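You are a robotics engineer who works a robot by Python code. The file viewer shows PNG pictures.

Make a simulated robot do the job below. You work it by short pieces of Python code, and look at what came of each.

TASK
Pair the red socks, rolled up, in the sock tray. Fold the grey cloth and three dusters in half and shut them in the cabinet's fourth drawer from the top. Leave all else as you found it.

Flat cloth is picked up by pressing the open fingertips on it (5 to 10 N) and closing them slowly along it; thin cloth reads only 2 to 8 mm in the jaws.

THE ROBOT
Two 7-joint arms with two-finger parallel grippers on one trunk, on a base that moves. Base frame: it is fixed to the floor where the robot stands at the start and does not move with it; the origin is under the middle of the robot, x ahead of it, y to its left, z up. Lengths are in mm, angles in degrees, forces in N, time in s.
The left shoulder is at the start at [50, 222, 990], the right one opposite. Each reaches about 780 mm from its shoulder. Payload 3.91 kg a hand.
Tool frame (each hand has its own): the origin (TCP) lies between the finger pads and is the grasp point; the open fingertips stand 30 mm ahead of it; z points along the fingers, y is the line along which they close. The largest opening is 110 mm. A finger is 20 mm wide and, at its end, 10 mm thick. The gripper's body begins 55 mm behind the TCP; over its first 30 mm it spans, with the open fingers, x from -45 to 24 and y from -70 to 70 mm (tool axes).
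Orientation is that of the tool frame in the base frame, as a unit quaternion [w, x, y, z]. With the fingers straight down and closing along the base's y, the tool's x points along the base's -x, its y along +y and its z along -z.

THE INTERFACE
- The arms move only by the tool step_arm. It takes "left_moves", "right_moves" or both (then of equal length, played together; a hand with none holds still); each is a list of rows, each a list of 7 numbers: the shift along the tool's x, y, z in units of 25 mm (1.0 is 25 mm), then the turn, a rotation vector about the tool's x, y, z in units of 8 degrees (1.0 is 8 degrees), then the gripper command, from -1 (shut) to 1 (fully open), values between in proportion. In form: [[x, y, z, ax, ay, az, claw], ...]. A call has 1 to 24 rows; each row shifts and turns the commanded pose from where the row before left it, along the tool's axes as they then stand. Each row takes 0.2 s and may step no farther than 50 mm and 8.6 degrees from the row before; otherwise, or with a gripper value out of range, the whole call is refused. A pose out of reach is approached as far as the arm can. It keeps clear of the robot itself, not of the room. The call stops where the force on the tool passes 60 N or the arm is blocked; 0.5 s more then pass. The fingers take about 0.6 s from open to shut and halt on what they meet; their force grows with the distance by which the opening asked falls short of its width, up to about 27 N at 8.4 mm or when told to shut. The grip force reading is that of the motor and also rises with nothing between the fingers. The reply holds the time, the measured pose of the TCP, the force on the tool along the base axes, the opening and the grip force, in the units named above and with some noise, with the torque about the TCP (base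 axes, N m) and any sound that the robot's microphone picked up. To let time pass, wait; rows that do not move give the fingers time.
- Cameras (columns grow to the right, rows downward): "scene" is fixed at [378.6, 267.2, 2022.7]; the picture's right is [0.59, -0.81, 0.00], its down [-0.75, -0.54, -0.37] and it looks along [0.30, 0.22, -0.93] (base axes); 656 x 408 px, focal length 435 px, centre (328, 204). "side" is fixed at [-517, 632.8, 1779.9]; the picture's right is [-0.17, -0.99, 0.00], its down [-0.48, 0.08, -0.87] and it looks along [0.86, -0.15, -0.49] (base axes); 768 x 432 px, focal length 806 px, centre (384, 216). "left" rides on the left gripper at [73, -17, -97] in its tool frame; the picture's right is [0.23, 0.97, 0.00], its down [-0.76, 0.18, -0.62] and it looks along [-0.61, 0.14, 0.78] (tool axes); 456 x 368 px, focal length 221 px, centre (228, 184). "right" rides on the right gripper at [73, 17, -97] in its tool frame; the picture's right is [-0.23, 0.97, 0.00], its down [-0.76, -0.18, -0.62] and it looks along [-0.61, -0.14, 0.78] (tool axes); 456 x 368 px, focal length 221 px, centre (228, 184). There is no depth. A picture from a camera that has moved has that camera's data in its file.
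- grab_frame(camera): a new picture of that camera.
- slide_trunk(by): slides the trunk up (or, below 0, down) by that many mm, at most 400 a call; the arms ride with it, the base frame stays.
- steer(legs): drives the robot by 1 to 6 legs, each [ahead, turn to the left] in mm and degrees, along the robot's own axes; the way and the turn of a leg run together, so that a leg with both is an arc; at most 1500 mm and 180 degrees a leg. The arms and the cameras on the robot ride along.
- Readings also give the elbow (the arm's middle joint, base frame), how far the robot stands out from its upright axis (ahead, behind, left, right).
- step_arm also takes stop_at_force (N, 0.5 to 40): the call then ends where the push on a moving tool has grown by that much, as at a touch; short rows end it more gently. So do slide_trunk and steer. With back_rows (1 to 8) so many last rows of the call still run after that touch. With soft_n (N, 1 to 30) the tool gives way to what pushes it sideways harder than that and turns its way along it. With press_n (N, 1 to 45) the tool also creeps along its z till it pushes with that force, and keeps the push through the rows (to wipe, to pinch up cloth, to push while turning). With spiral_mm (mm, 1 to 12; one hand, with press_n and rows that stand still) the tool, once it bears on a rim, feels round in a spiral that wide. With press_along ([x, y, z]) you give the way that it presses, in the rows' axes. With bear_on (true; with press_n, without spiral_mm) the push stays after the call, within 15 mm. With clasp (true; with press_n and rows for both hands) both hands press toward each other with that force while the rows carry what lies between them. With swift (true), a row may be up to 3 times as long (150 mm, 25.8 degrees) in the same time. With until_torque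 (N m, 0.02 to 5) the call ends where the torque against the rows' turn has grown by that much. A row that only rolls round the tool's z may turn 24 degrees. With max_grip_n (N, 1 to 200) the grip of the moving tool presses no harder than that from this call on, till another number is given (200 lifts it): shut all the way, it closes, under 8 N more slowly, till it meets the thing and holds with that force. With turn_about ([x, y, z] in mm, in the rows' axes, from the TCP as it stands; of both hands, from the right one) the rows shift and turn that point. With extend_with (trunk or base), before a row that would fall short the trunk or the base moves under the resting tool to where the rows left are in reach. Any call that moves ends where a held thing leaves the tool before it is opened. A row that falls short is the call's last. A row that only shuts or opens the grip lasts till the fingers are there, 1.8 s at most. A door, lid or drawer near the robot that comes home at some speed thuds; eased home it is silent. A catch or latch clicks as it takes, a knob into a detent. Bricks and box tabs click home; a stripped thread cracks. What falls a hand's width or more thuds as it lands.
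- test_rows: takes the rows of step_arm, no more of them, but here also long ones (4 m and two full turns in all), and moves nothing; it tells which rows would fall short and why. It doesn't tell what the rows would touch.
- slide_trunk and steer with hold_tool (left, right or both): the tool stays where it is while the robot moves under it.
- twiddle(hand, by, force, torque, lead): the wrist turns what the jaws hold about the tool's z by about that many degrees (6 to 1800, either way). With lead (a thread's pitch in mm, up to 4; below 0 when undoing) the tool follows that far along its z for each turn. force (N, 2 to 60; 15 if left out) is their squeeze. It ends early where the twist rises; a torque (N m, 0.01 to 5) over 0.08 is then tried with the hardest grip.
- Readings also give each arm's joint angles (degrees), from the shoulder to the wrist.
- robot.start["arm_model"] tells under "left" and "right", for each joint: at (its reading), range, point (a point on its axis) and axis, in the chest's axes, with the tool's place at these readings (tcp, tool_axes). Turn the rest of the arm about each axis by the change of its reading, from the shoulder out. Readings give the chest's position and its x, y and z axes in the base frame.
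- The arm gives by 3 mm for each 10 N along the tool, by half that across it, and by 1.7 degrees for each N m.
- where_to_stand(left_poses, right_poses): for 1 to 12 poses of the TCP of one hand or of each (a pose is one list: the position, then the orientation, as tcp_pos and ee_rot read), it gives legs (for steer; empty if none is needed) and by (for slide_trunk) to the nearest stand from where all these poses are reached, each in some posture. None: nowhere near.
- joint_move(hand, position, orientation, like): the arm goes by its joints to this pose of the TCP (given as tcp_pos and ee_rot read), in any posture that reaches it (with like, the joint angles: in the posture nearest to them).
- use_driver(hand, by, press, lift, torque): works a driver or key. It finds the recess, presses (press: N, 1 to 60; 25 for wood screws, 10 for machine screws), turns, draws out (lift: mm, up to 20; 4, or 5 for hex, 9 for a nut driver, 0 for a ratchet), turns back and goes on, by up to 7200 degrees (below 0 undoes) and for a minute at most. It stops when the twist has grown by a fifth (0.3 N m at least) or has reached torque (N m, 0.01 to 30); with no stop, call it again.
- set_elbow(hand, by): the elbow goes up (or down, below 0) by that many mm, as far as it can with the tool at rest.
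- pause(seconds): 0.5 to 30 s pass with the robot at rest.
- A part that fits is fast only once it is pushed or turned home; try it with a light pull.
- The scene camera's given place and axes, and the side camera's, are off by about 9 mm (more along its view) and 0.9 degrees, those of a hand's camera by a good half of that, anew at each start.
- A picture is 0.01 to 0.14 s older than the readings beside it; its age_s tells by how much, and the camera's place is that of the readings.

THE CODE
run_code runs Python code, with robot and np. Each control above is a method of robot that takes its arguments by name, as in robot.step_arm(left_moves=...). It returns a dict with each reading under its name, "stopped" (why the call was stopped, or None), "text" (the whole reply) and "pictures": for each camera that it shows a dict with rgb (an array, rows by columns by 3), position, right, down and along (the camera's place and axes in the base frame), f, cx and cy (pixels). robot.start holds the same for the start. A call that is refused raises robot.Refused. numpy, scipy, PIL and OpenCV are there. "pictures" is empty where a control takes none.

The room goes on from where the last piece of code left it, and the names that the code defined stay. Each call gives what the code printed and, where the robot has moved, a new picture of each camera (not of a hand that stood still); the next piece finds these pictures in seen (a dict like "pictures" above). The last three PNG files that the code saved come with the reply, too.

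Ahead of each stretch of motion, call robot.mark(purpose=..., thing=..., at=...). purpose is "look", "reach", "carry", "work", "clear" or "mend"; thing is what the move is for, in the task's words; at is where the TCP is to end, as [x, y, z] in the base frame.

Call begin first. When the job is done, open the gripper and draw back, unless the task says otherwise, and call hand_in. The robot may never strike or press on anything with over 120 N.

Request:
begin()

```text
The code runs in /workdir/runs/start0.
t: 0.0
left_tcp_pos: [327.9, 467.0, 1145.8]
left_ee_rot: [0.0, 0.0, 1.0, 0.0]
left_wrist_force: [0.0, 0.0, 0.0]
left_moment: [0.0, 0.0, 0.0]
left_finger_gap: 110.2
left_grasp_force: 0.1
left_joint angles: [0.4, 142.5, 3.2, 68.4, 139.9, -109.2, -11.2]
left_elbow: [68.0, 403.0, 1227.0]
right_tcp_pos: [402.3, 27.7, 1168.5]
right_ee_rot: [0.0, 0.0, 1.0, 0.001]
right_wrist_force: [0.0, 0.0, 0.0]
right_moment: [0.0, 0.0, 0.0]
right_finger_gap: 110.2
right_grasp_force: 0.1
right_joint angles: [143.9, -9.2, -112.2, 37.2, 146.8, -115.2, 48.9]
right_elbow: [227.0, -156.0, 1220.0]
trunk travel left (down, up): [-232.0, 251.0]
robot x, y, heading: [5.1, 1.9, 0.2]
stands out: [450.0, 290.0, 540.0, 290.0]
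chest position: [0.0, -0.0, 989.7]
chest axes: [[1.0, 0.0, 0.0], [0.0, 1.0, 0.0], [0.0, 0.0, 1.0]]
at 0 s; pictures: scene, right, left, side
```

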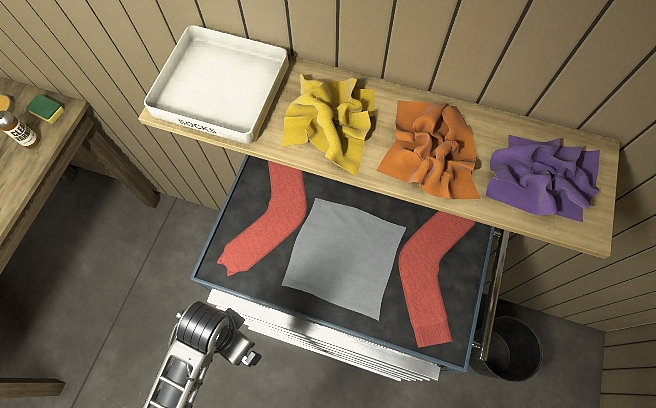

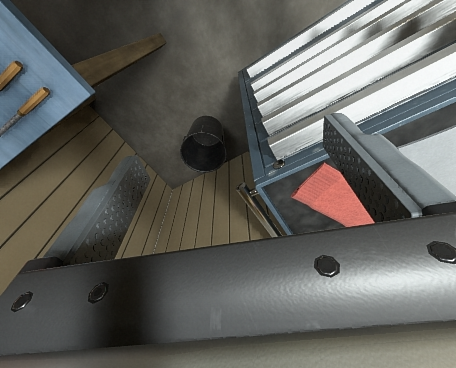

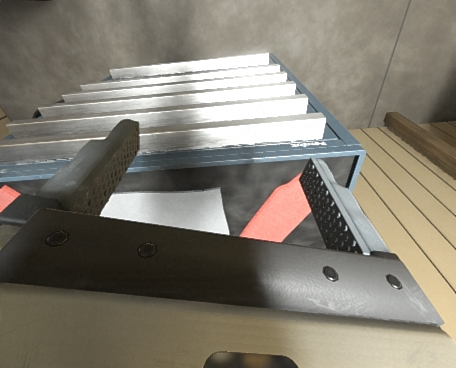

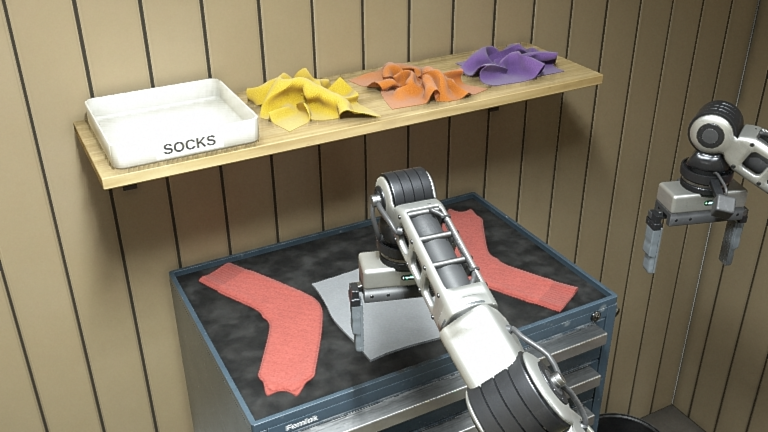

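```python
import numpy as np, cv2, json
from PIL import Image
from scipy.spatial.transform import Rotation as Rot
S=robot.start
print(S.keys())
print(S['text'] if 'text' in S else '')
for k,v in S['pictures'].items():
    print(k,{a:(b if a!='rgb' else b.shape) for a,b in v.items()})
print(json.dumps(S['arm_model'],default=lambda x:np.array(x).tolist()))
def up(p,name,s=3,box=None,grid=None):
    im=p['rgb'] if isinstance(p,dict) else p
    x0,y0=0,0
    if box is not None:
        x0,y0,x1,y1=box
        im=im[y0:y1,x0:x1]
    im=cv2.resize(np.ascontiguousarray(im),None,fx=s,fy=s,interpolation=cv2.INTER_CUBIC)
    if grid:
        H,W=im.shape[:2]
        for gx in range((x0//grid+1)*grid,x0+W//s,grid):
            X=int((gx-x0+0.5)*s); cv2.line(im,(X,0),(X,8),(0,255,255),1); cv2.putText(im,str(gx),(X-12,20),0,0.4,(0,255,255),1)
            for gy in range((y0//grid+1)*grid,y0+H//s,grid):
                Y=int((gy-y0+0.5)*s); cv2.drawMarker(im,(X,Y),(0,255,255),cv2.MARKER_CROSS,5,1)
        for gy in range((y0//grid+1)*grid,y0+H//s,grid):
            Y=int((gy-y0+0.5)*s); cv2.putText(im,str(gy),(0,Y+4),0,0.4,(0,255,255),1)
    Image.fromarray(im).save(name)
up(S['pictures']['scene'],'a.png',3,(130,0,656,408),20)
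up(S['pictures']['side'],'b.png',2,None,40)
up(S['pictures']['left'],'c.png',3,None,20)
```

```text
dict_keys(['stopped', 'text', 't', 'left_tcp_pos', 'left_ee_rot', 'left_wrist_force', 'left_moment', 'left_finger_gap', 'left_grasp_force', 'left_joint angles', 'left_elbow', 'right_tcp_pos', 'right_ee_rot', 'right_wrist_force', 'right_moment', 'right_finger_gap', 'right_grasp_force', 'right_joint angles', 'right_elbow', 'trunk travel left (down, up)', 'robot x, y, heading', 'stands out', 'chest position', 'chest axes', 'pictures', 'arm_model'])
t: 0.0
left_tcp_pos: [327.9, 467.0, 1145.8]
left_ee_rot: [0.0, 0.0, 1.0, 0.0]
left_wrist_force: [0.0, 0.0, 0.0]
left_moment: [0.0, 0.0, 0.0]
left_finger_gap: 110.2
left_grasp_force: 0.1
left_joint angles: [0.4, 142.5, 3.2, 68.4, 139.9, -109.2, -11.2]
left_elbow: [68.0, 403.0, 1227.0]
right_tcp_pos: [402.3, 27.7, 1168.5]
right_ee_rot: [0.0, 0.0, 1.0, 0.001]
right_wrist_force: [0.0, 0.0, 0.0]
right_moment: [0.0, 0.0, 0.0]
right_finger_gap: 110.2
right_grasp_force: 0.1
right_joint angles: [143.9, -9.2, -112.2, 37.2, 146.8, -115.2, 48.9]
right_elbow: [227.0, -156.0, 1220.0]
trunk travel left (down, up): [-232.0, 251.0]
robot x, y, heading: [5.1, 1.9, 0.2]
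stands out: [450.0, 290.0, 540.0, 290.0]
chest position: [0.0, -0.0, 989.7]
chest axes: [[1.0, 0.0, 0.0], [0.0, 1.0, 0.0], [0.0, 0.0, 1.0]]
scene {'position': array([ 378.6,  267.2, 2022.7]), 'right': array([ 0.5861, -0.8103,  0.    ]), 'down': array([-0.7514, -0.5435, -0.3741]), 'along': array([ 0.3031,  0.2192, -0.9274]), 'f': 434.7, 'cx': 328.0, 'cy': 204.0, 'age_s': 0.103, 'rgb': (408, 656, 3)}
right {'position': array([ 329.6,   44.5, 1266.3]), 'right': array([0.2271, 0.9739, 0.0022]), 'down': array([ 0.7614, -0.179 ,  0.623 ]), 'along': array([ 0.6072, -0.1398, -0.7821]), 'f': 220.9, 'cx': 228.0, 'cy': 184.0, 'age_s': 0.03, 'rgb': (368, 456, 3)}
left {'position': array([ 254.4,  449.8, 1243.1]), 'right': array([-2.279e-01,  9.737e-01,  9.000e-04]), 'down': array([0.7614, 0.1776, 0.6234]), 'along': array([ 0.6069,  0.1428, -0.7818]), 'f': 220.9, 'cx': 228.0, 'cy': 184.0, 'age_s': 0.048, 'rgb': (368, 456, 3)}
side {'position': array([-517. ,  632.8, 1779.9]), 'right': array([-0.1713, -0.9852,  0.    ]), 'down': array([-0.4797,  0.0834, -0.8735]), 'along': array([ 0.8606, -0.1496, -0.4868]), 'f': 806.1, 'cx': 384.0, 'cy': 216.0, 'age_s': 0.068, 'rgb': (432, 768, 3)}
{"left": {"at": [0.37, 142.51, 3.15, 68.43, 139.94, -109.17, -11.19], "range": [[-66.0, 170.0], [-23.0, 147.0], [-147.0, 147.0], [2.0, 144.0], [-164.0, 164.0], [-115.0, 115.0], [-172.0, 172.0]], "point": [[50.0, 157.8, 0.0], [50.0, 222.2, 0.0], [49.5, 276.6, 70.8], [68.4, 402.5, 236.9], [146.4, 431.0, 281.7], [327.8, 466.9, 346.1], [327.8, 466.9, 291.1]], "axis": [[0.0, -1.0, 0.0], [1.0, 0.0, 0.0065], [0.0052, -0.6086, -0.7934], [0.0589, 0.7923, -0.6073], [-0.9265, -0.1832, -0.3288], [0.1941, -0.981, -0.0006], [-0.0004, -0.0006, 1.0]], "slides": [false, false, false, false, false, false, false], "tcp": [327.9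, 467.0, 156.1], "tool_axes": [[-1.0, -0.0001, -0.0004], [-0.0001, 1.0, 0.0006], [0.0004, 0.0006, -1.0]]}, "right": {"at": [143.93, -9.24, -112.23, 37.24, 146.78, -115.2, 48.9], "range": [[-66.0, 170.0], [-23.0, 147.0], [-147.0, 147.0], [2.0, 144.0], [-164.0, 164.0], [-115.0, 115.0], [-172.0, 172.0]], "point": [[50.0, -157.8, 0.0], [50.0, -222.2, 0.0], [101.9, -207.9, 71.2], [227.3, -156.2, 230.6], [285.7, -106.1, 285.1], [402.2, 27.3, 368.8], [402.2, 27.4, 313.8]], "axis": [[0.0, -1.0, 0.0], [0.8083, 0.0, -0.5888], [0.5812, 0.1605, 0.7978], [-0.7839, 0.3734, 0.496], [0.5948, 0.6808, 0.4276], [0.7533, -0.6577, -0.0008], [0.0007, 0.002, -1.0]], "slides": [false, false, false, false, false, false, false], "tcp": [402.3, 27.6, 178.8], "tool_axes": [[-1.0, 0.0004, -0.0007], [0.0004, 1.0, 0.002], [0.0007, 0.002, -1.0]]}}
at 0 s; pictures: a.png, b.png, c.png
```

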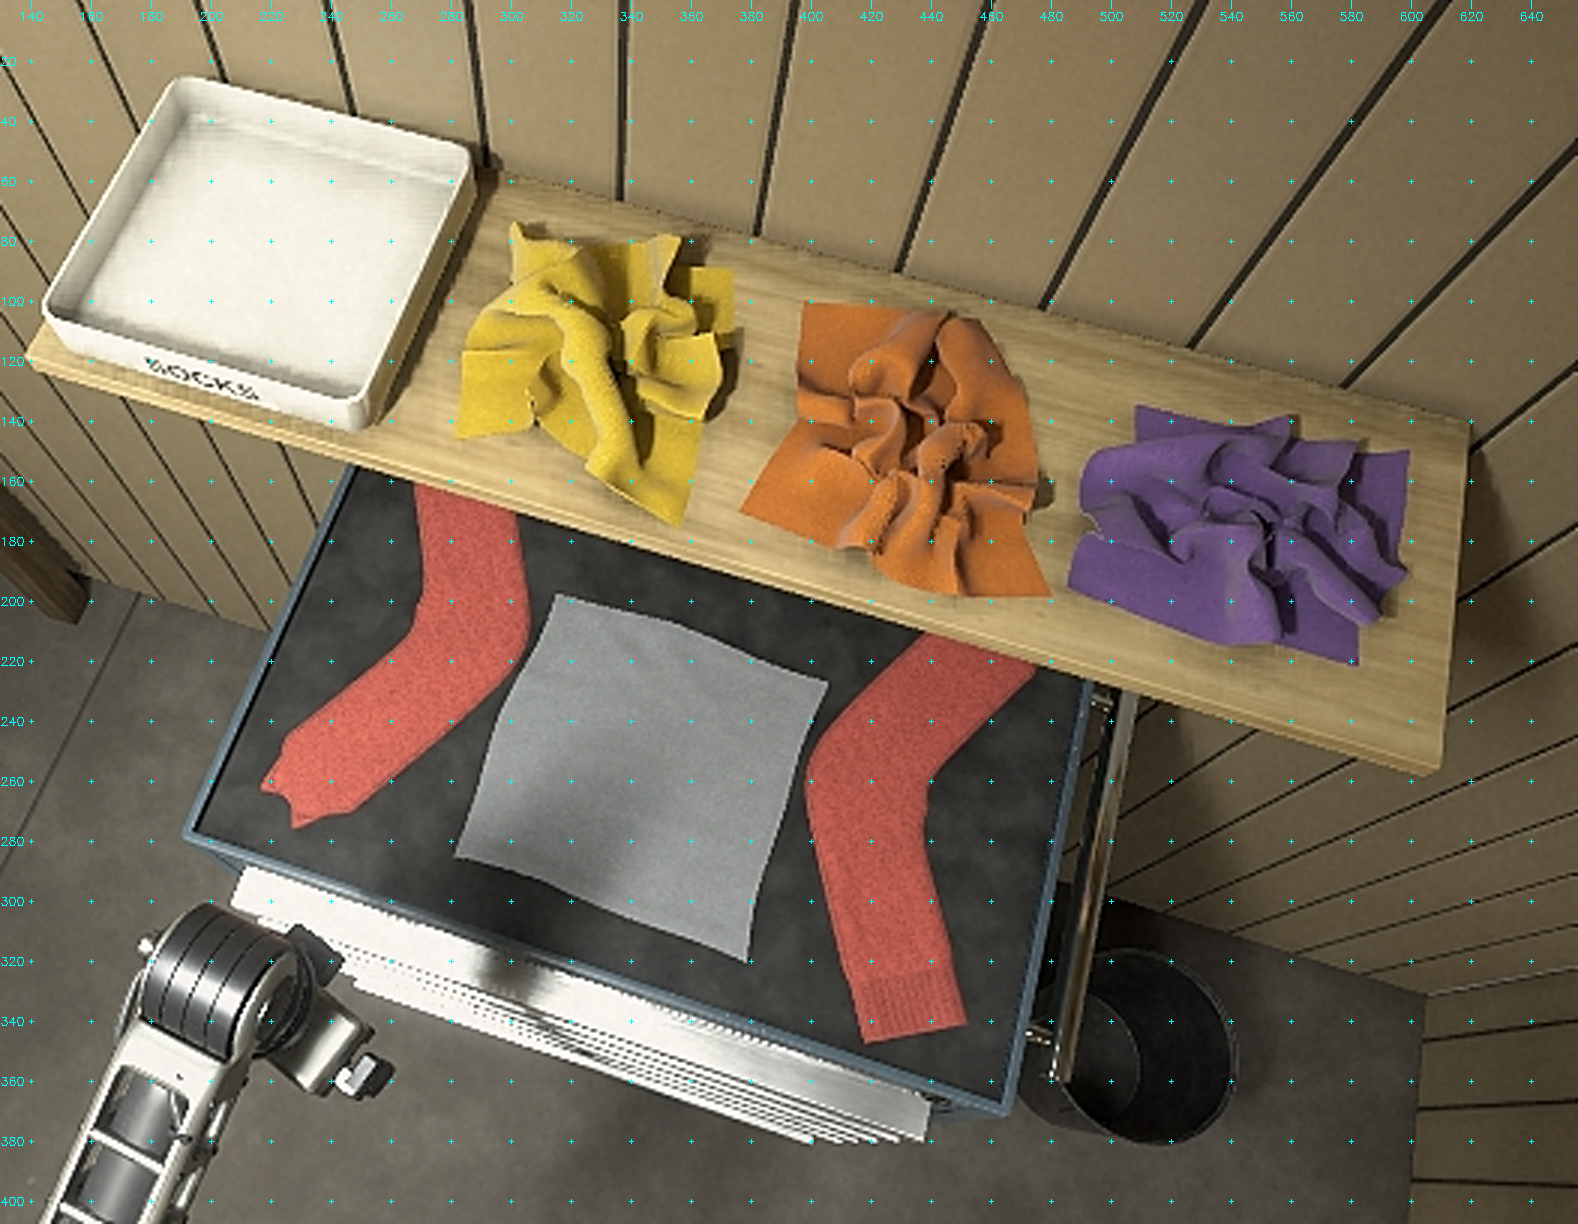

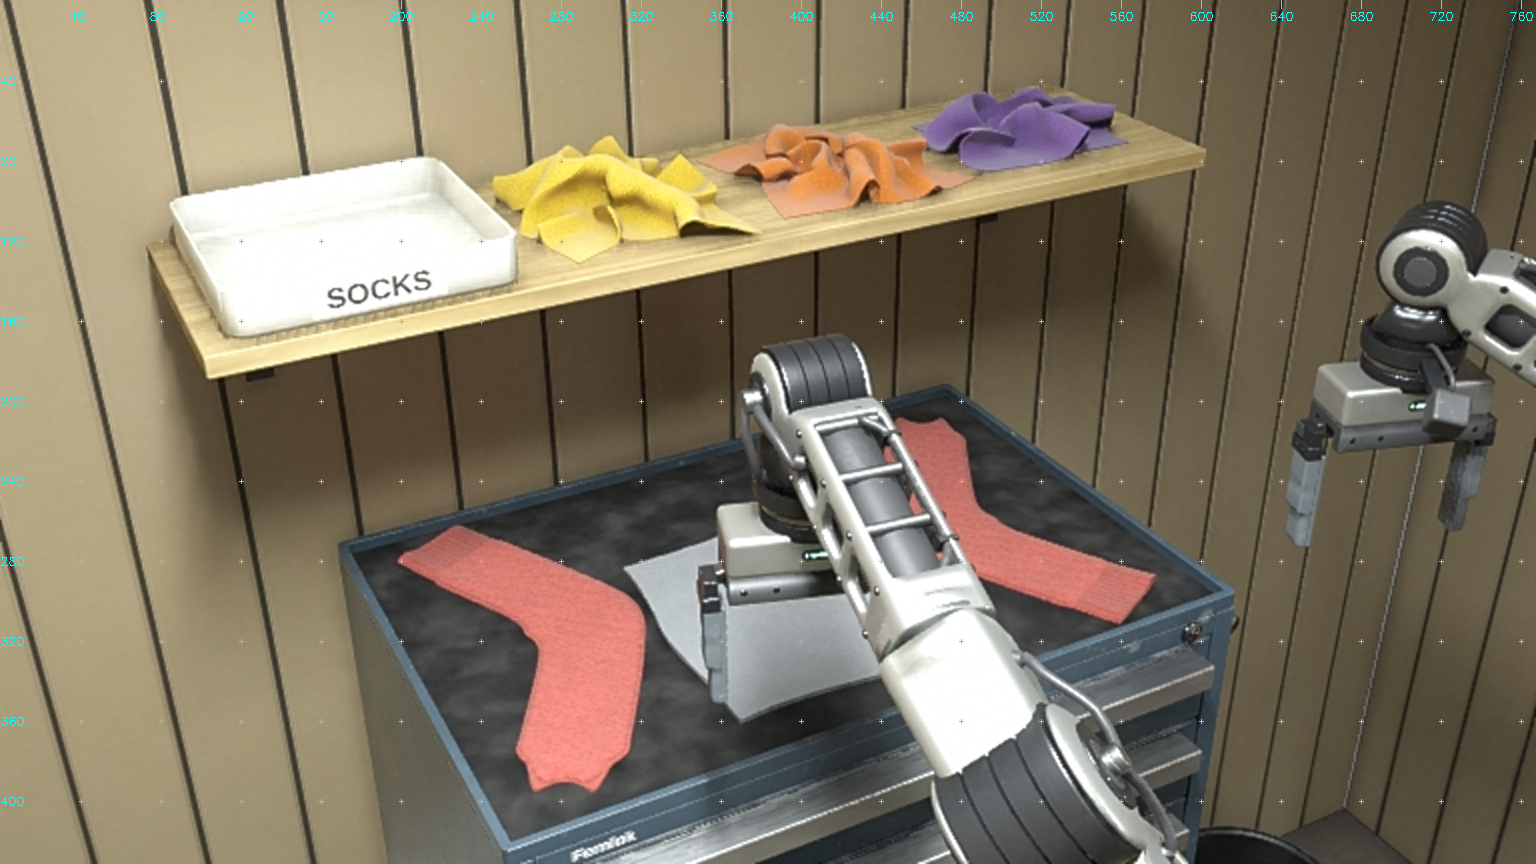

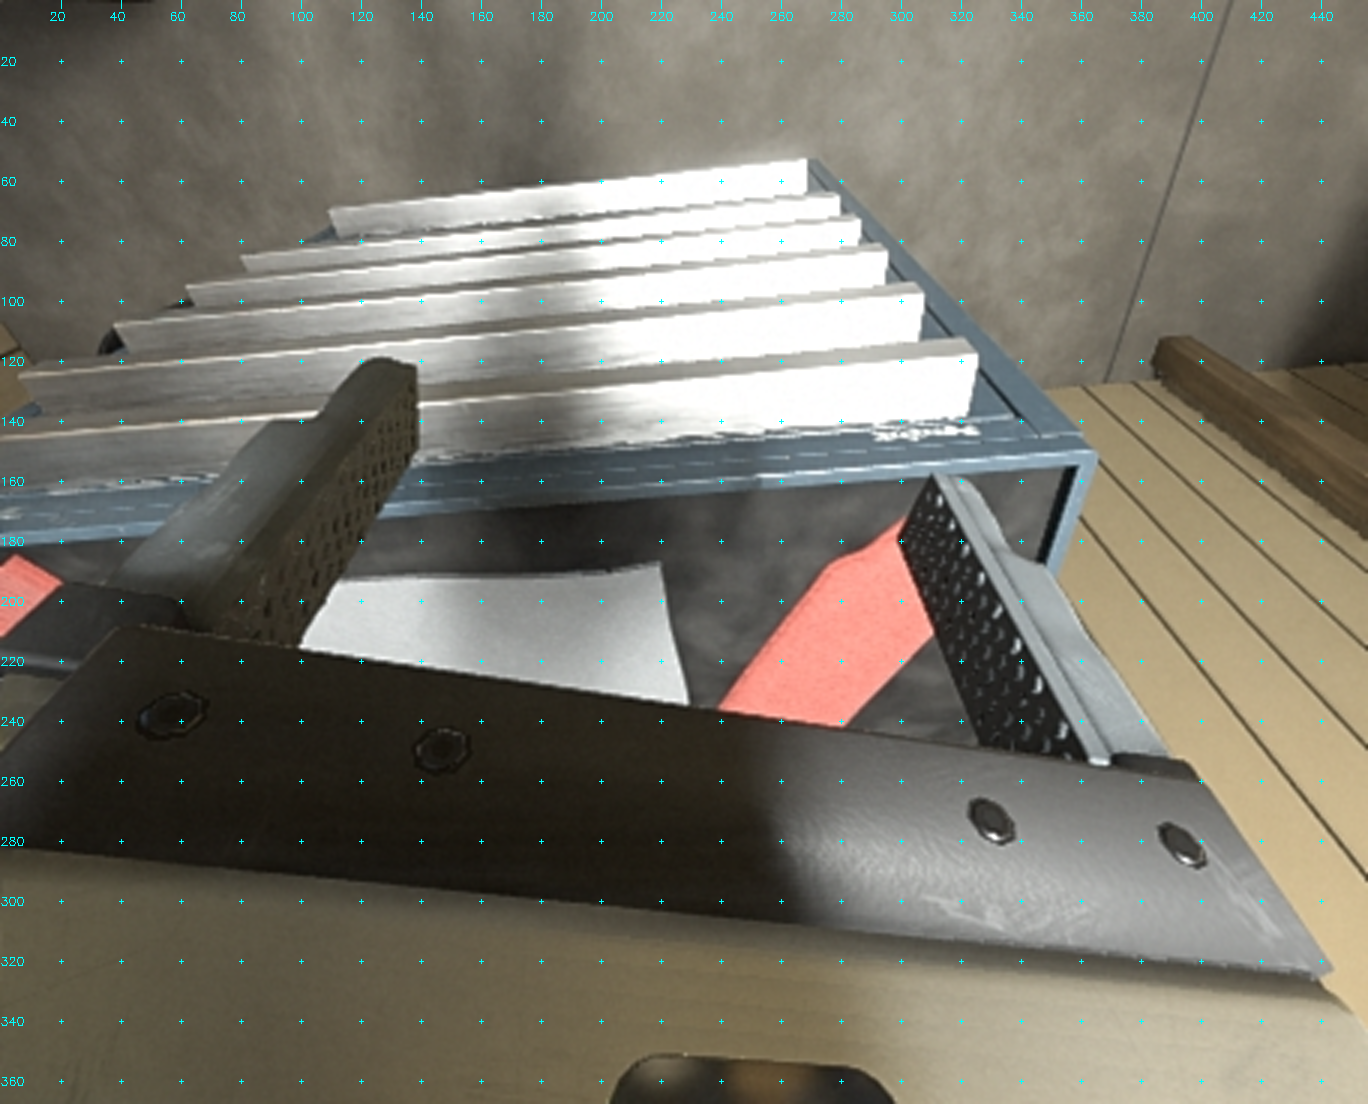

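```python
def ray(p,u,v):
    d=np.array(p['along'])+np.array(p['right'])*(u-p['cx'])/p['f']+np.array(p['down'])*(v-p['cy'])/p['f']
    return np.array(p['position'],float),d/np.linalg.norm(d)
def tri(*obs):
    A=np.zeros((3,3));b=np.zeros(3);rs=[]
    for p,u,v in obs:
        o,d=ray(p,u,v);M=np.eye(3)-np.outer(d,d);A+=M;b+=M@o;rs.append((o,M))
    X=np.linalg.solve(A,b)
    return X.round(1),[round(float(np.linalg.norm(M@(X-o))),1) for o,M in rs]
def onz(p,u,v,z):
    o,d=ray(p,u,v);return o+d*(z-o[2])/d[2]
def proj(p,X):
    d=np.array(X,float)-p['position'];z=d@p['along']
    return np.array([p['cx']+p['f']*(d@p['right'])/z,p['cy']+p['f']*(d@p['down'])/z])
P0=S['pictures'];sc=P0['scene'];sd=P0['side'];lc=P0['left'];rc=P0['right']
def s3(x,y): return (130+x/3,y/3)
pts={
'cab FL':[(sc,*s3(183,836)),(sd,503/2,850/2),(lc,1097/3,452/3)],
'cab FR':[(sc,*s3(1012,1114)),(sd,1234/2,592/2)],
'cloth FL':[(sc,*s3(455,856)),(sd,740/2,722/2),(lc,661/3,563/3)],
'cloth BL':[(sc,*s3(556,594)),(sd,624/2,567/2)],
'sockR cuff a':[(sc,*s3(863,1043)),(sd,1120/2,624/2)],
'sockR cuff b':[(sc,*s3(967,1023)),(sd,1156/2,576/2)],
'sockL toe a':[(sc,*s3(261,787)),(sd,534/2,791/2)],
'sockL toe b':[(sc,*s3(294,828)),(sd,598/2,791/2)],
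'shelf FL':[(sc,*s3(27,355)),(sd,206/2,358/2)],
'shelf FR':[(sc,*s3(1442,758)),(sd,1205/2,149/2)],
'shelf BR':[(sc,*s3(1470,422)),(sd,1058/2,88/2)],
'yel FL':[(sc,*s3(455,437)),(sd,580/2,263/2)],
'yel FR':[(sc,*s3(681,526)),(sd,762/2,233/2)],
'or FL':[(sc,*s3(740,511)),(sd,786/2,218/2)],
'or FR':[(sc,*s3(1051,596)),(sd,975/2,178/2)],
'or BL':[(sc,*s3(804,301)),(sd,697/2,162/2)],
'pu FL':[(sc,*s3(1068,586)),(sd,972/2,168/2)],
'pu FR':[(sc,*s3(1358,665)),(sd,1128/2,142/2)],
}
for k,o in pts.items(): print(k,*tri(*o))
up(rc,'a.png',3,None,20)
up(sd,'b.png',4,(400,200,700,432),20)
up(sd,'c.png',4,(230,20,600,150),20)
```

```text
cab FL [364.9 675.2 962.5] [2.3, 5.2, 4.9]
cab FR [579.9  19.5 955.8] [1.0, 1.0]
cloth FL [485.2 486.2 954.2] [0.8, 5.8, 6.1]
cloth BL [721.6 554.8 951.7] [3.2, 3.2]
sockR cuff a [557.3 136.3 951.6] [0.9, 0.9]
sockR cuff b [617.5  79.1 954.8] [0.3, 0.3]
sockL toe a [435.2 651.  949.1] [4.0, 4.0]
sockL toe b [424.5 604.1 951.5] [4.8, 4.8]
shelf FL [ 548.1  851.5 1278.9] [5.5, 5.5]
shelf FR [ 840.5  -17.7 1276.1] [1.1, 1.1]
shelf BR [1073.1   50.2 1268.4] [5.0, 5.0]
yel FL [ 665.3  582.  1280.7] [5.1, 5.1]
yel FR [ 699.3  429.4 1280.5] [3.2, 3.2]
or FL [ 729.7  404.5 1280.3] [3.8, 3.8]
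or FR [ 795.2  219.1 1279.1] [1.4, 1.4]
or BL [ 889.9  457.9 1276.6] [3.7, 3.7]
pu FL [ 805.5  216.5 1284.1] [1.2, 1.2]
pu FR [ 864.8   48.  1278.5] [0.1, 0.1]
at 0 s; pictures: a.png, b.png, c.png
```

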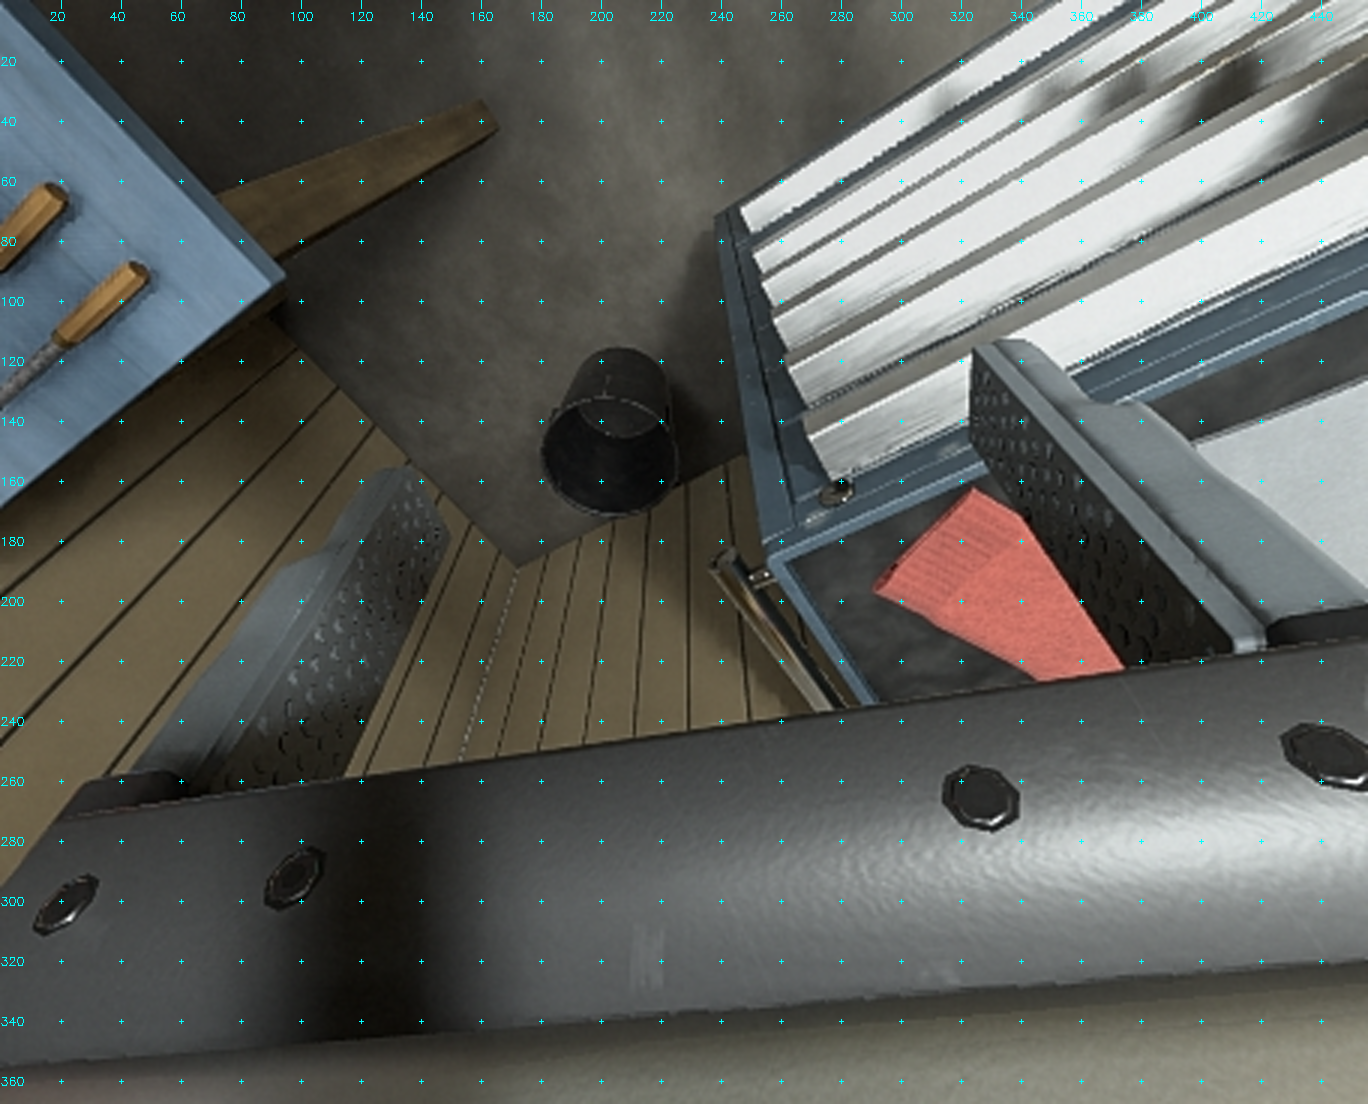

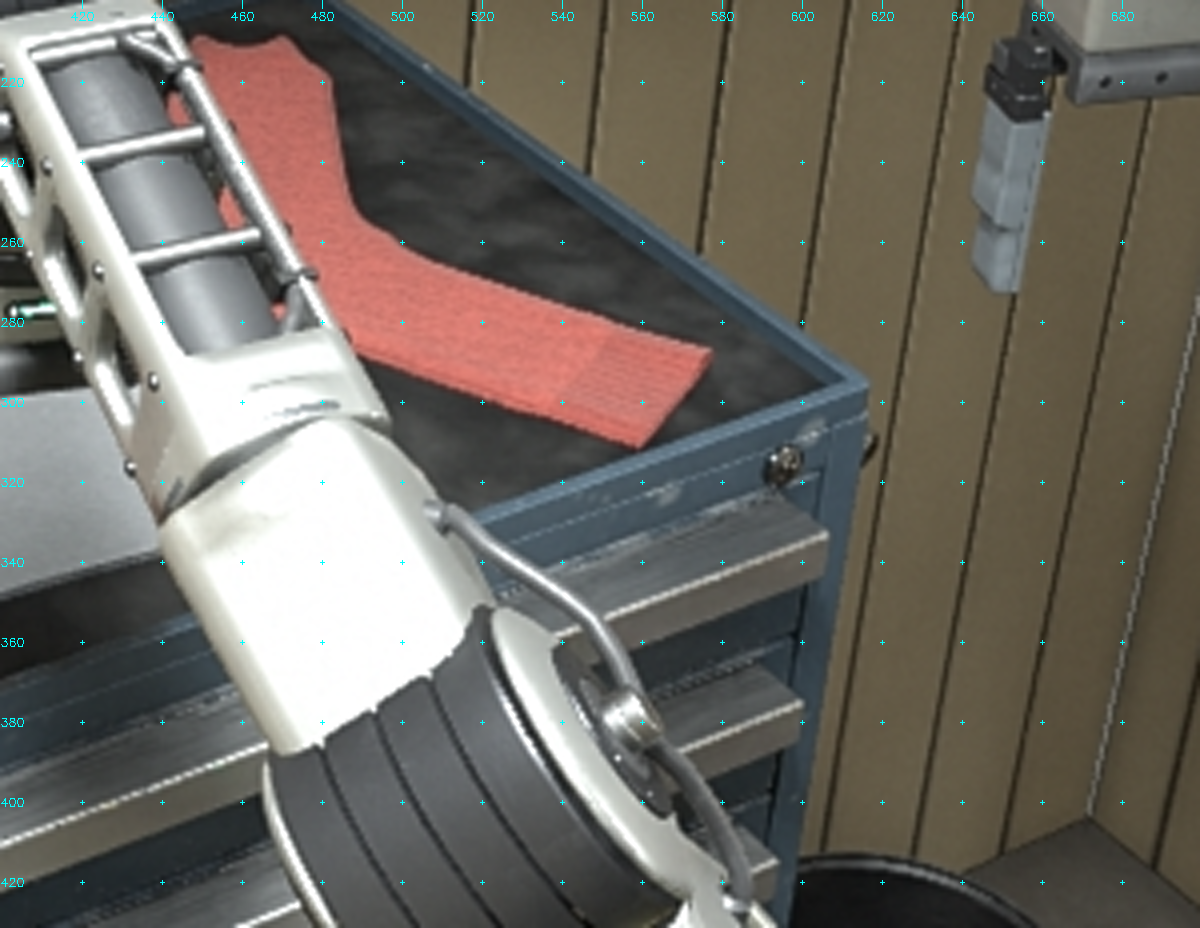

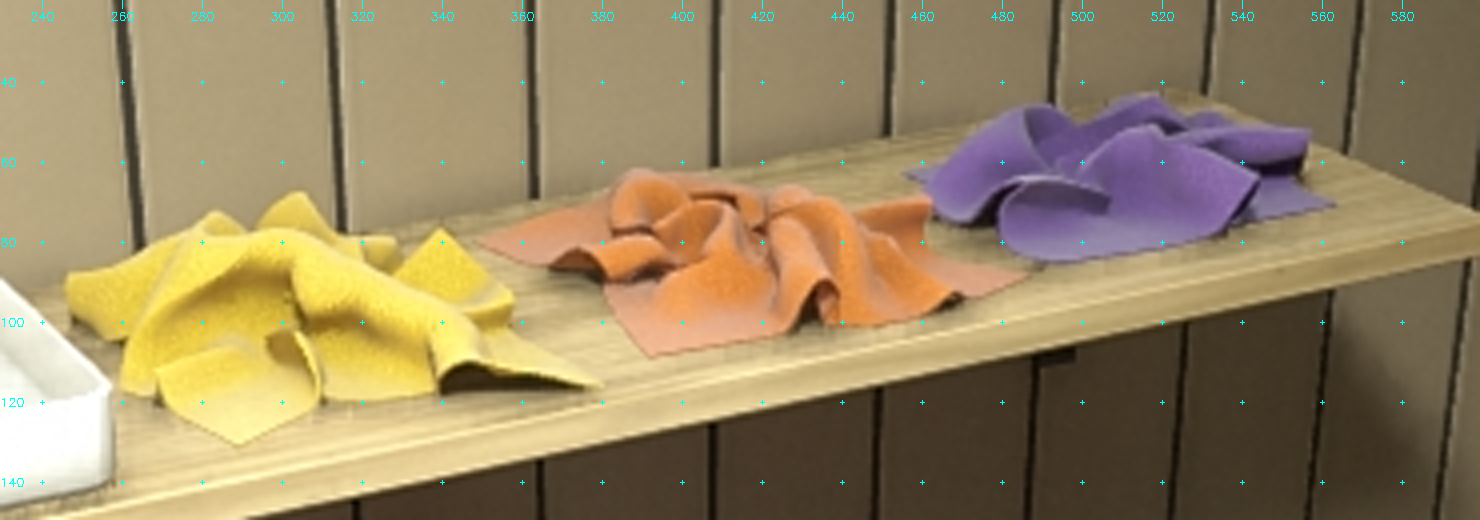

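```python
TH=np.radians(18.3);O=np.array([472.5,347.0,0])
RC=np.array([[np.cos(TH),-np.sin(TH),0],[np.sin(TH),np.cos(TH),0],[0,0,1]])
def W(c): return O+RC@np.array(c,float)
def C(w): return RC.T@(np.array(w,float)-O)
def ortho(p,z,name=None,ur=(-100,520),vr=(-520,560),s=1.4,grid=50):
    us=np.arange(ur[1],ur[0],-1/s);vs=np.arange(vr[1],vr[0],-1/s)
    V,U=np.meshgrid(vs,us)
    X=O+np.stack([U,V,np.full_like(U,z)],-1)@RC.T
    d=X-p['position'];zz=d@p['along']
    mx=p['cx']+p['f']*(d@p['right'])/zz-0.5;my=p['cy']+p['f']*(d@p['down'])/zz-0.5
    mx[zz<=0]=-10
    im=cv2.remap(np.ascontiguousarray(p['rgb']),mx.astype('f4'),my.astype('f4'),cv2.INTER_CUBIC)
    if grid:
        for u in range(int(np.ceil(ur[0]/grid))*grid,ur[1],grid):
            Y=int((ur[1]-u)*s);cv2.putText(im,str(u),(0,Y+4),0,0.4,(0,255,255),1)
            for v in range(int(np.ceil(vr[0]/grid))*grid,vr[1],grid):
                Xp=int((vr[1]-v)*s);cv2.drawMarker(im,(Xp,Y),(0,255,255),cv2.MARKER_CROSS,6,1)
        for v in range(int(np.ceil(vr[0]/grid))*grid,vr[1],grid):
            Xp=int((vr[1]-v)*s);cv2.putText(im,str(v),(Xp-12,12),0,0.4,(0,255,255),1)
    if name: Image.fromarray(im).save(name)
    return im
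ortho(sc,952,'a.png',(-100,520),(-400,400),1.7)
ortho(sd,952,'b.png',(-100,520),(-400,400),1.7)
ortho(sc,1279,'c.png',(180,520),(-520,520),1.5)
for k,o in pts.items(): print(k,C(tri(*o)[0]).round(0))
print('robot',C([5,2,0]))
# handle ends
def onplane(p,u,v,axis,val):
    o,d=ray(p,u,v);o=C(o);d=RC.T@d;return (o+d*(val-o[axis])/d[axis]).round(1)
print('h1 R top front',C(tri((sd,400+828/4,200+534/4),(rc,808/3,440/3),(sc,*s3(925,1140)))[0]),tri((sd,400+828/4,200+534/4),(rc,808/3,440/3),(sc,*s3(925,1140)))[1])
print('h1 L top front',C(tri((lc,978/3,354/3),(sc,*s3(230,905)))[0]))
print('h2 R',C(tri((sd,400+802/4,200+704/4),(rc,786/3,370/3))[0]))
```

```text
cab FL [  1. 345. 962.]
cab FR [  -1. -345.  956.]
cloth FL [ 56. 128. 954.]
cloth BL [302. 119. 952.]
sockR cuff a [  14. -227.  952.]
sockR cuff b [  54. -300.  955.]
sockL toe a [ 60. 300. 949.]
sockL toe b [ 35. 259. 952.]
shelf FL [ 230.  455. 1279.]
shelf FR [ 235. -462. 1276.]
shelf BR [ 477. -470. 1268.]
yel FL [ 257.  163. 1281.]
yel FR [ 241.    7. 1280.]
or FL [ 262.  -26. 1280.]
or FR [ 266. -223. 1279.]
or BL [ 431.  -26. 1277.]
pu FL [ 275. -228. 1284.]
pu FR [ 279. -407. 1278.]
robot [-552.18380811 -180.76031662    0.        ]
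h1 R top front [ -38.12691085 -286.30834544  925.5       ] [6.7, 9.6, 6.4]
h1 L top front [-34.79057264 297.67894796 927.2       ]
h2 R [ -43.10426032 -280.97580455  835.1       ]
at 0 s; pictures: a.png, b.png, c.png
```

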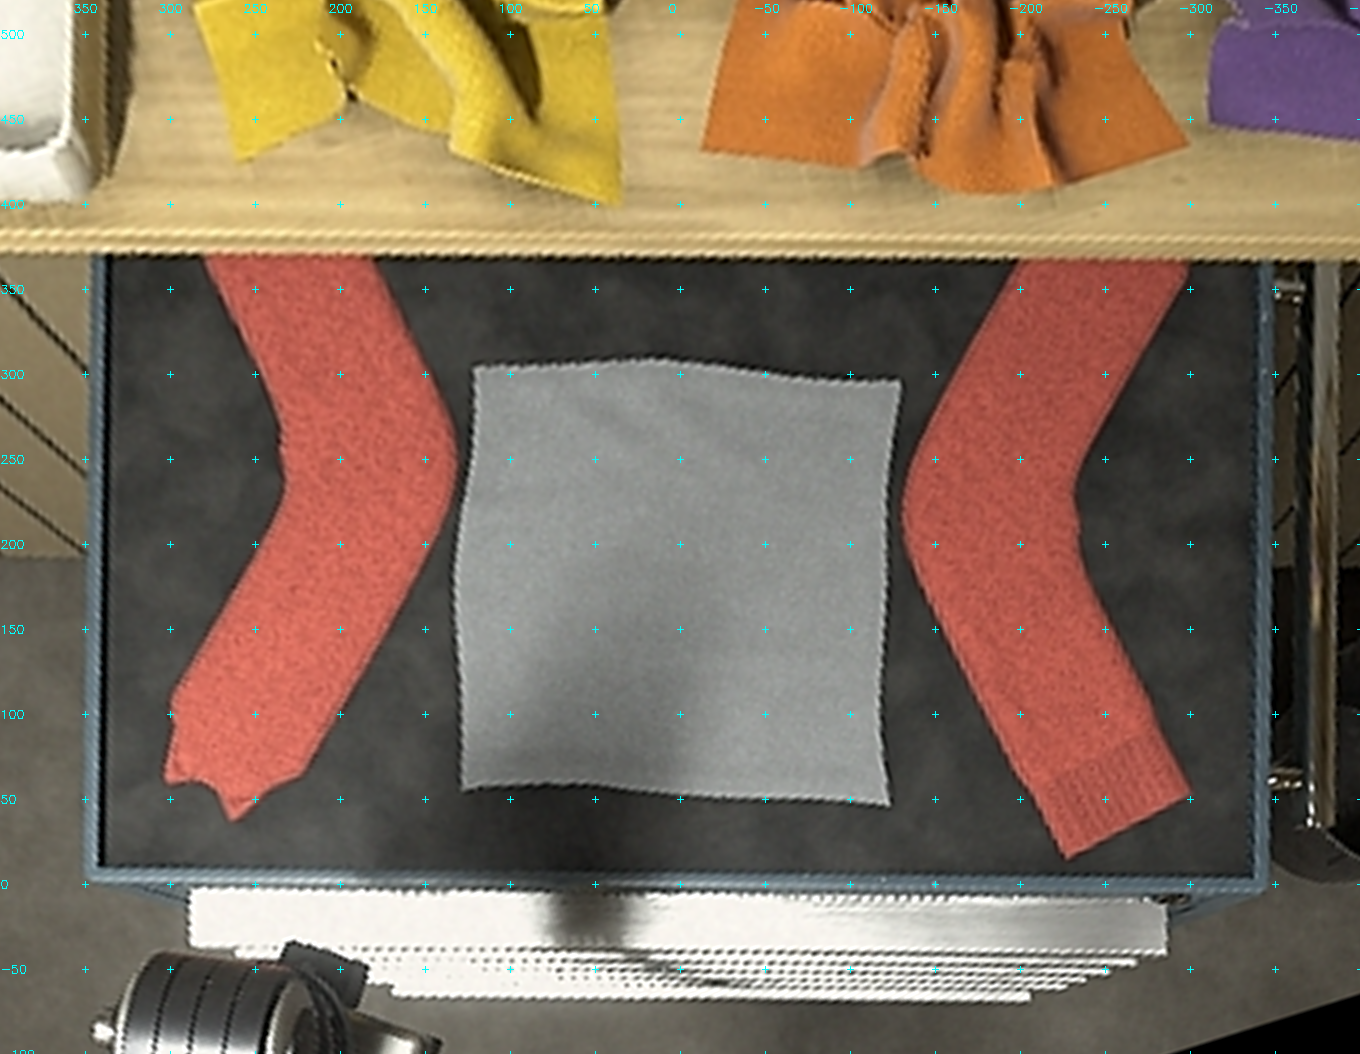

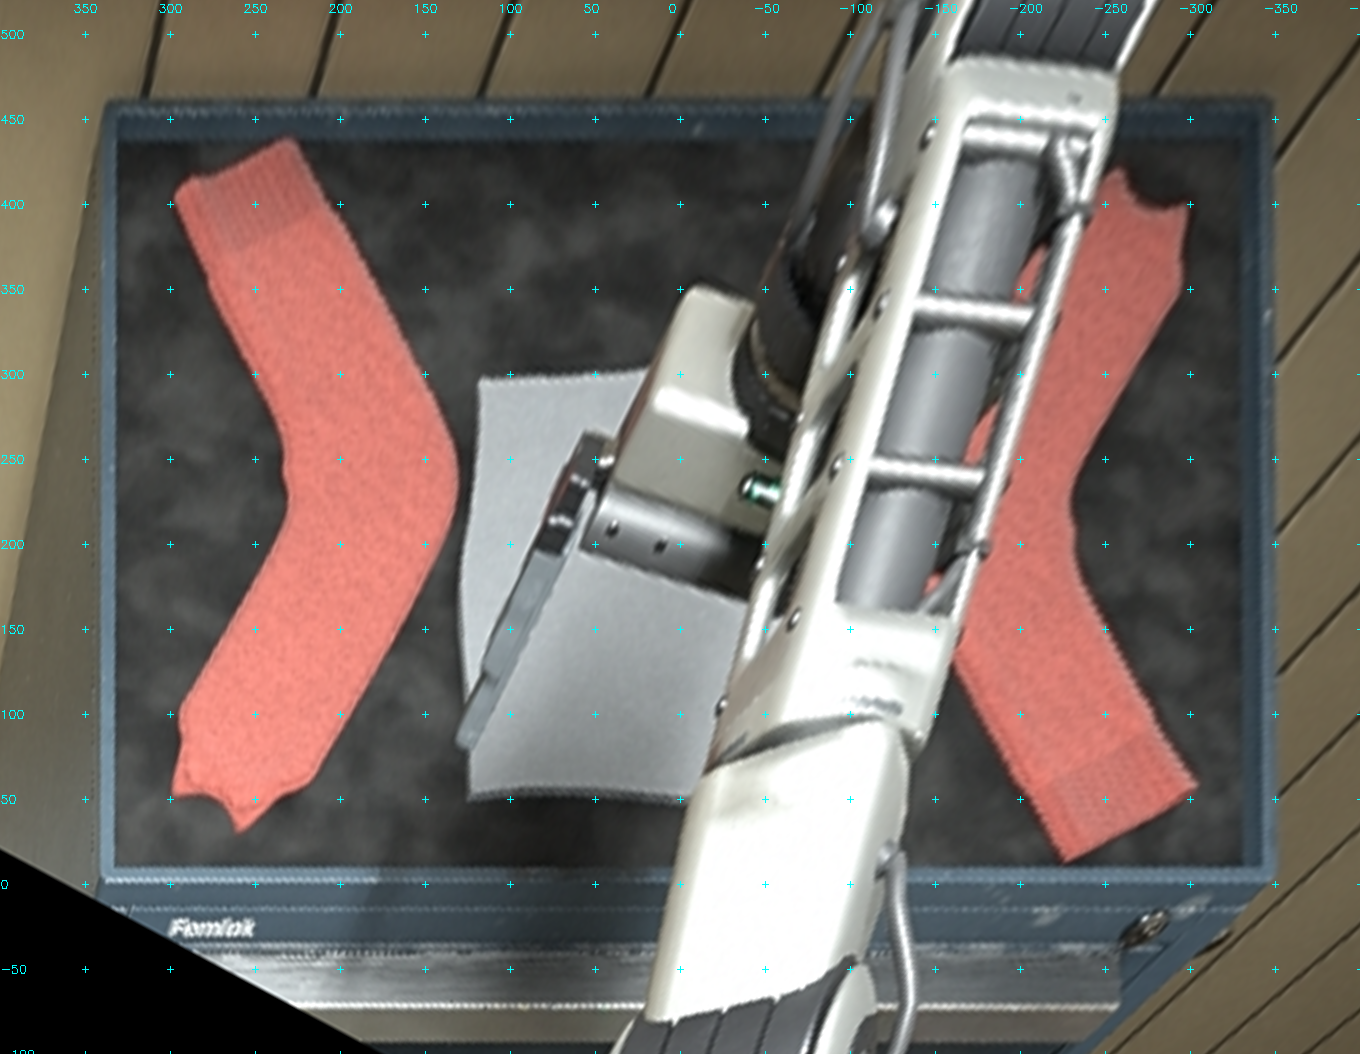

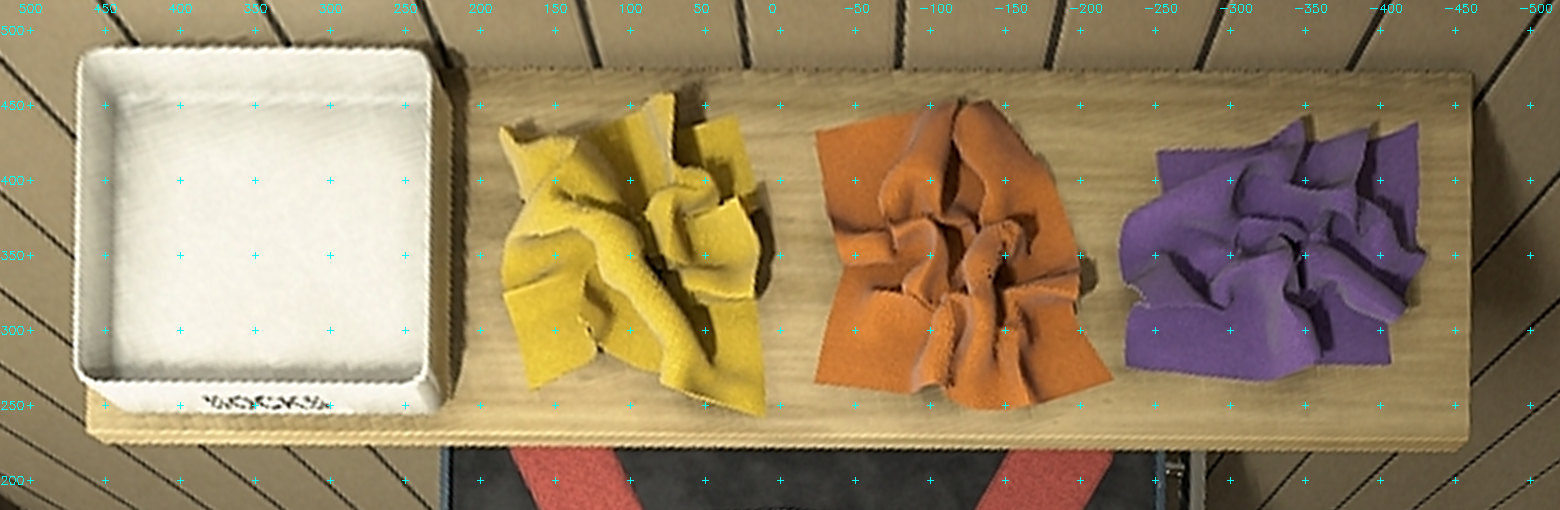

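```python
from scipy.optimize import least_squares
AM=S['arm_model']
def q2R(q): return Rot.from_quat([q[1],q[2],q[3],q[0]]).as_matrix()
def R2q(R):
    q=Rot.from_matrix(R).as_quat();return [float(q[3]),float(q[0]),float(q[1]),float(q[2])]
def rotm(a,t):
    a=np.array(a,float);a=a/np.linalg.norm(a);K=np.array([[0,-a[2],a[1]],[a[2],0,-a[0]],[-a[1],a[0],0]])
    return np.eye(3)+np.sin(t)*K+(1-np.cos(t))*K@K
_M={h:dict(at=np.array(AM[h]['at']),pt=np.array(AM[h]['point']),ax=np.array(AM[h]['axis'])/np.linalg.norm(AM[h]['axis'],axis=1)[:,None],tcp=np.array(AM[h]['tcp']),R=np.array(AM[h]['tool_axes']).T,rng=np.array(AM[h]['range'])) for h in('left','right')}
def fk(h,q):
    m=_M[h];R=np.eye(3);t=np.zeros(3);P=[];A=[]
    for i in range(7):
        P.append(R@m['pt'][i]+t);A.append(R@m['ax'][i])
        Ri=rotm(m['ax'][i],np.radians(q[i]-m['at'][i]));ti=m['pt'][i]-Ri@m['pt'][i]
        t=R@ti+t;R=R@Ri
    return R@m['tcp']+t,R@m['R'],np.array(P),np.array(A)
for h in ('left','right'):
    p,R,P,A=fk(h,np.zeros(7));print(h,p.round(0),R.round(2).tolist());print(P.round(0).tolist());print(A.round(2).tolist())
def avg(cam,n=8):
    fs=[robot.grab_frame(camera=cam)['pictures'][cam] for i in range(n)]
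    p=dict(fs[-1]);p['rgb']=np.mean([f['rgb'].astype(float) for f in fs],0).round().astype('u1');return p
sc0=avg('scene');sd0=avg('side');rc0=avg('right');lc0=avg('left')
up(sd0,'a.png',6,(180,245,345,410))
up(rc0,'b.png',8,(260,140,400,240))
up(sc0,'c.png',4,(270,60,620,230))
r=robot.test_rows(left_moves=[[-2,0,0,0,0,0,1]]);print(r)
Rdown=RC@np.diag([-1,1,-1.])
for u in (300,400,450):
    print(u,robot.where_to_stand(left_poses=[list(W([u,200,985]))+R2q(Rdown)],right_poses=[list(W([u,-200,985]))+R2q(Rdown)]))
```

```text
left [  50.  222. -776.] [[-1.0, -0.0, 0.0], [-0.0, 1.0, -0.0], [-0.0, -0.0, -1.0]]
[[50.0, 158.0, 0.0], [50.0, 222.0, 0.0], [50.0, 222.0, -89.0], [70.0, 222.0, -298.0], [50.0, 222.0, -390.0], [50.0, 222.0, -586.0], [50.0, 222.0, -641.0]]
[[0.0, -1.0, 0.0], [1.0, 0.0, 0.0], [0.0, 0.0, 1.0], [0.0, -1.0, -0.0], [-0.0, -0.0, 1.0], [0.0, -1.0, 0.0], [-0.0, 0.0, 1.0]]
right [  50. -222. -776.] [[-1.0, -0.0, 0.0], [-0.0, 1.0, -0.0], [-0.0, -0.0, -1.0]]
[[50.0, -158.0, 0.0], [50.0, -222.0, 0.0], [50.0, -222.0, -89.0], [70.0, -222.0, -298.0], [50.0, -222.0, -390.0], [50.0, -222.0, -586.0], [50.0, -222.0, -641.0]]
[[0.0, -1.0, 0.0], [-1.0, 0.0, 0.0], [-0.0, -0.0, -1.0], [-0.0, -1.0, 0.0], [0.0, -0.0, -1.0], [0.0, -1.0, 0.0], [0.0, -0.0, -1.0]]
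{'stopped': None, 'text': 'every row is in reach', 'every row is in reach': '', 'pictures': {}}
300 {'stopped': None, 'text': 'legs: None\nby: None', 'legs': None, 'by': None, 'pictures': {}}
400 {'stopped': None, 'text': 'legs: None\nby: None', 'legs': None, 'by': None, 'pictures': {}}
450 {'stopped': None, 'text': 'legs: None\nby: None', 'legs': None, 'by': None, 'pictures': {}}
at 0 s; pictures: scene, side, a.png, b.png, c.png
```

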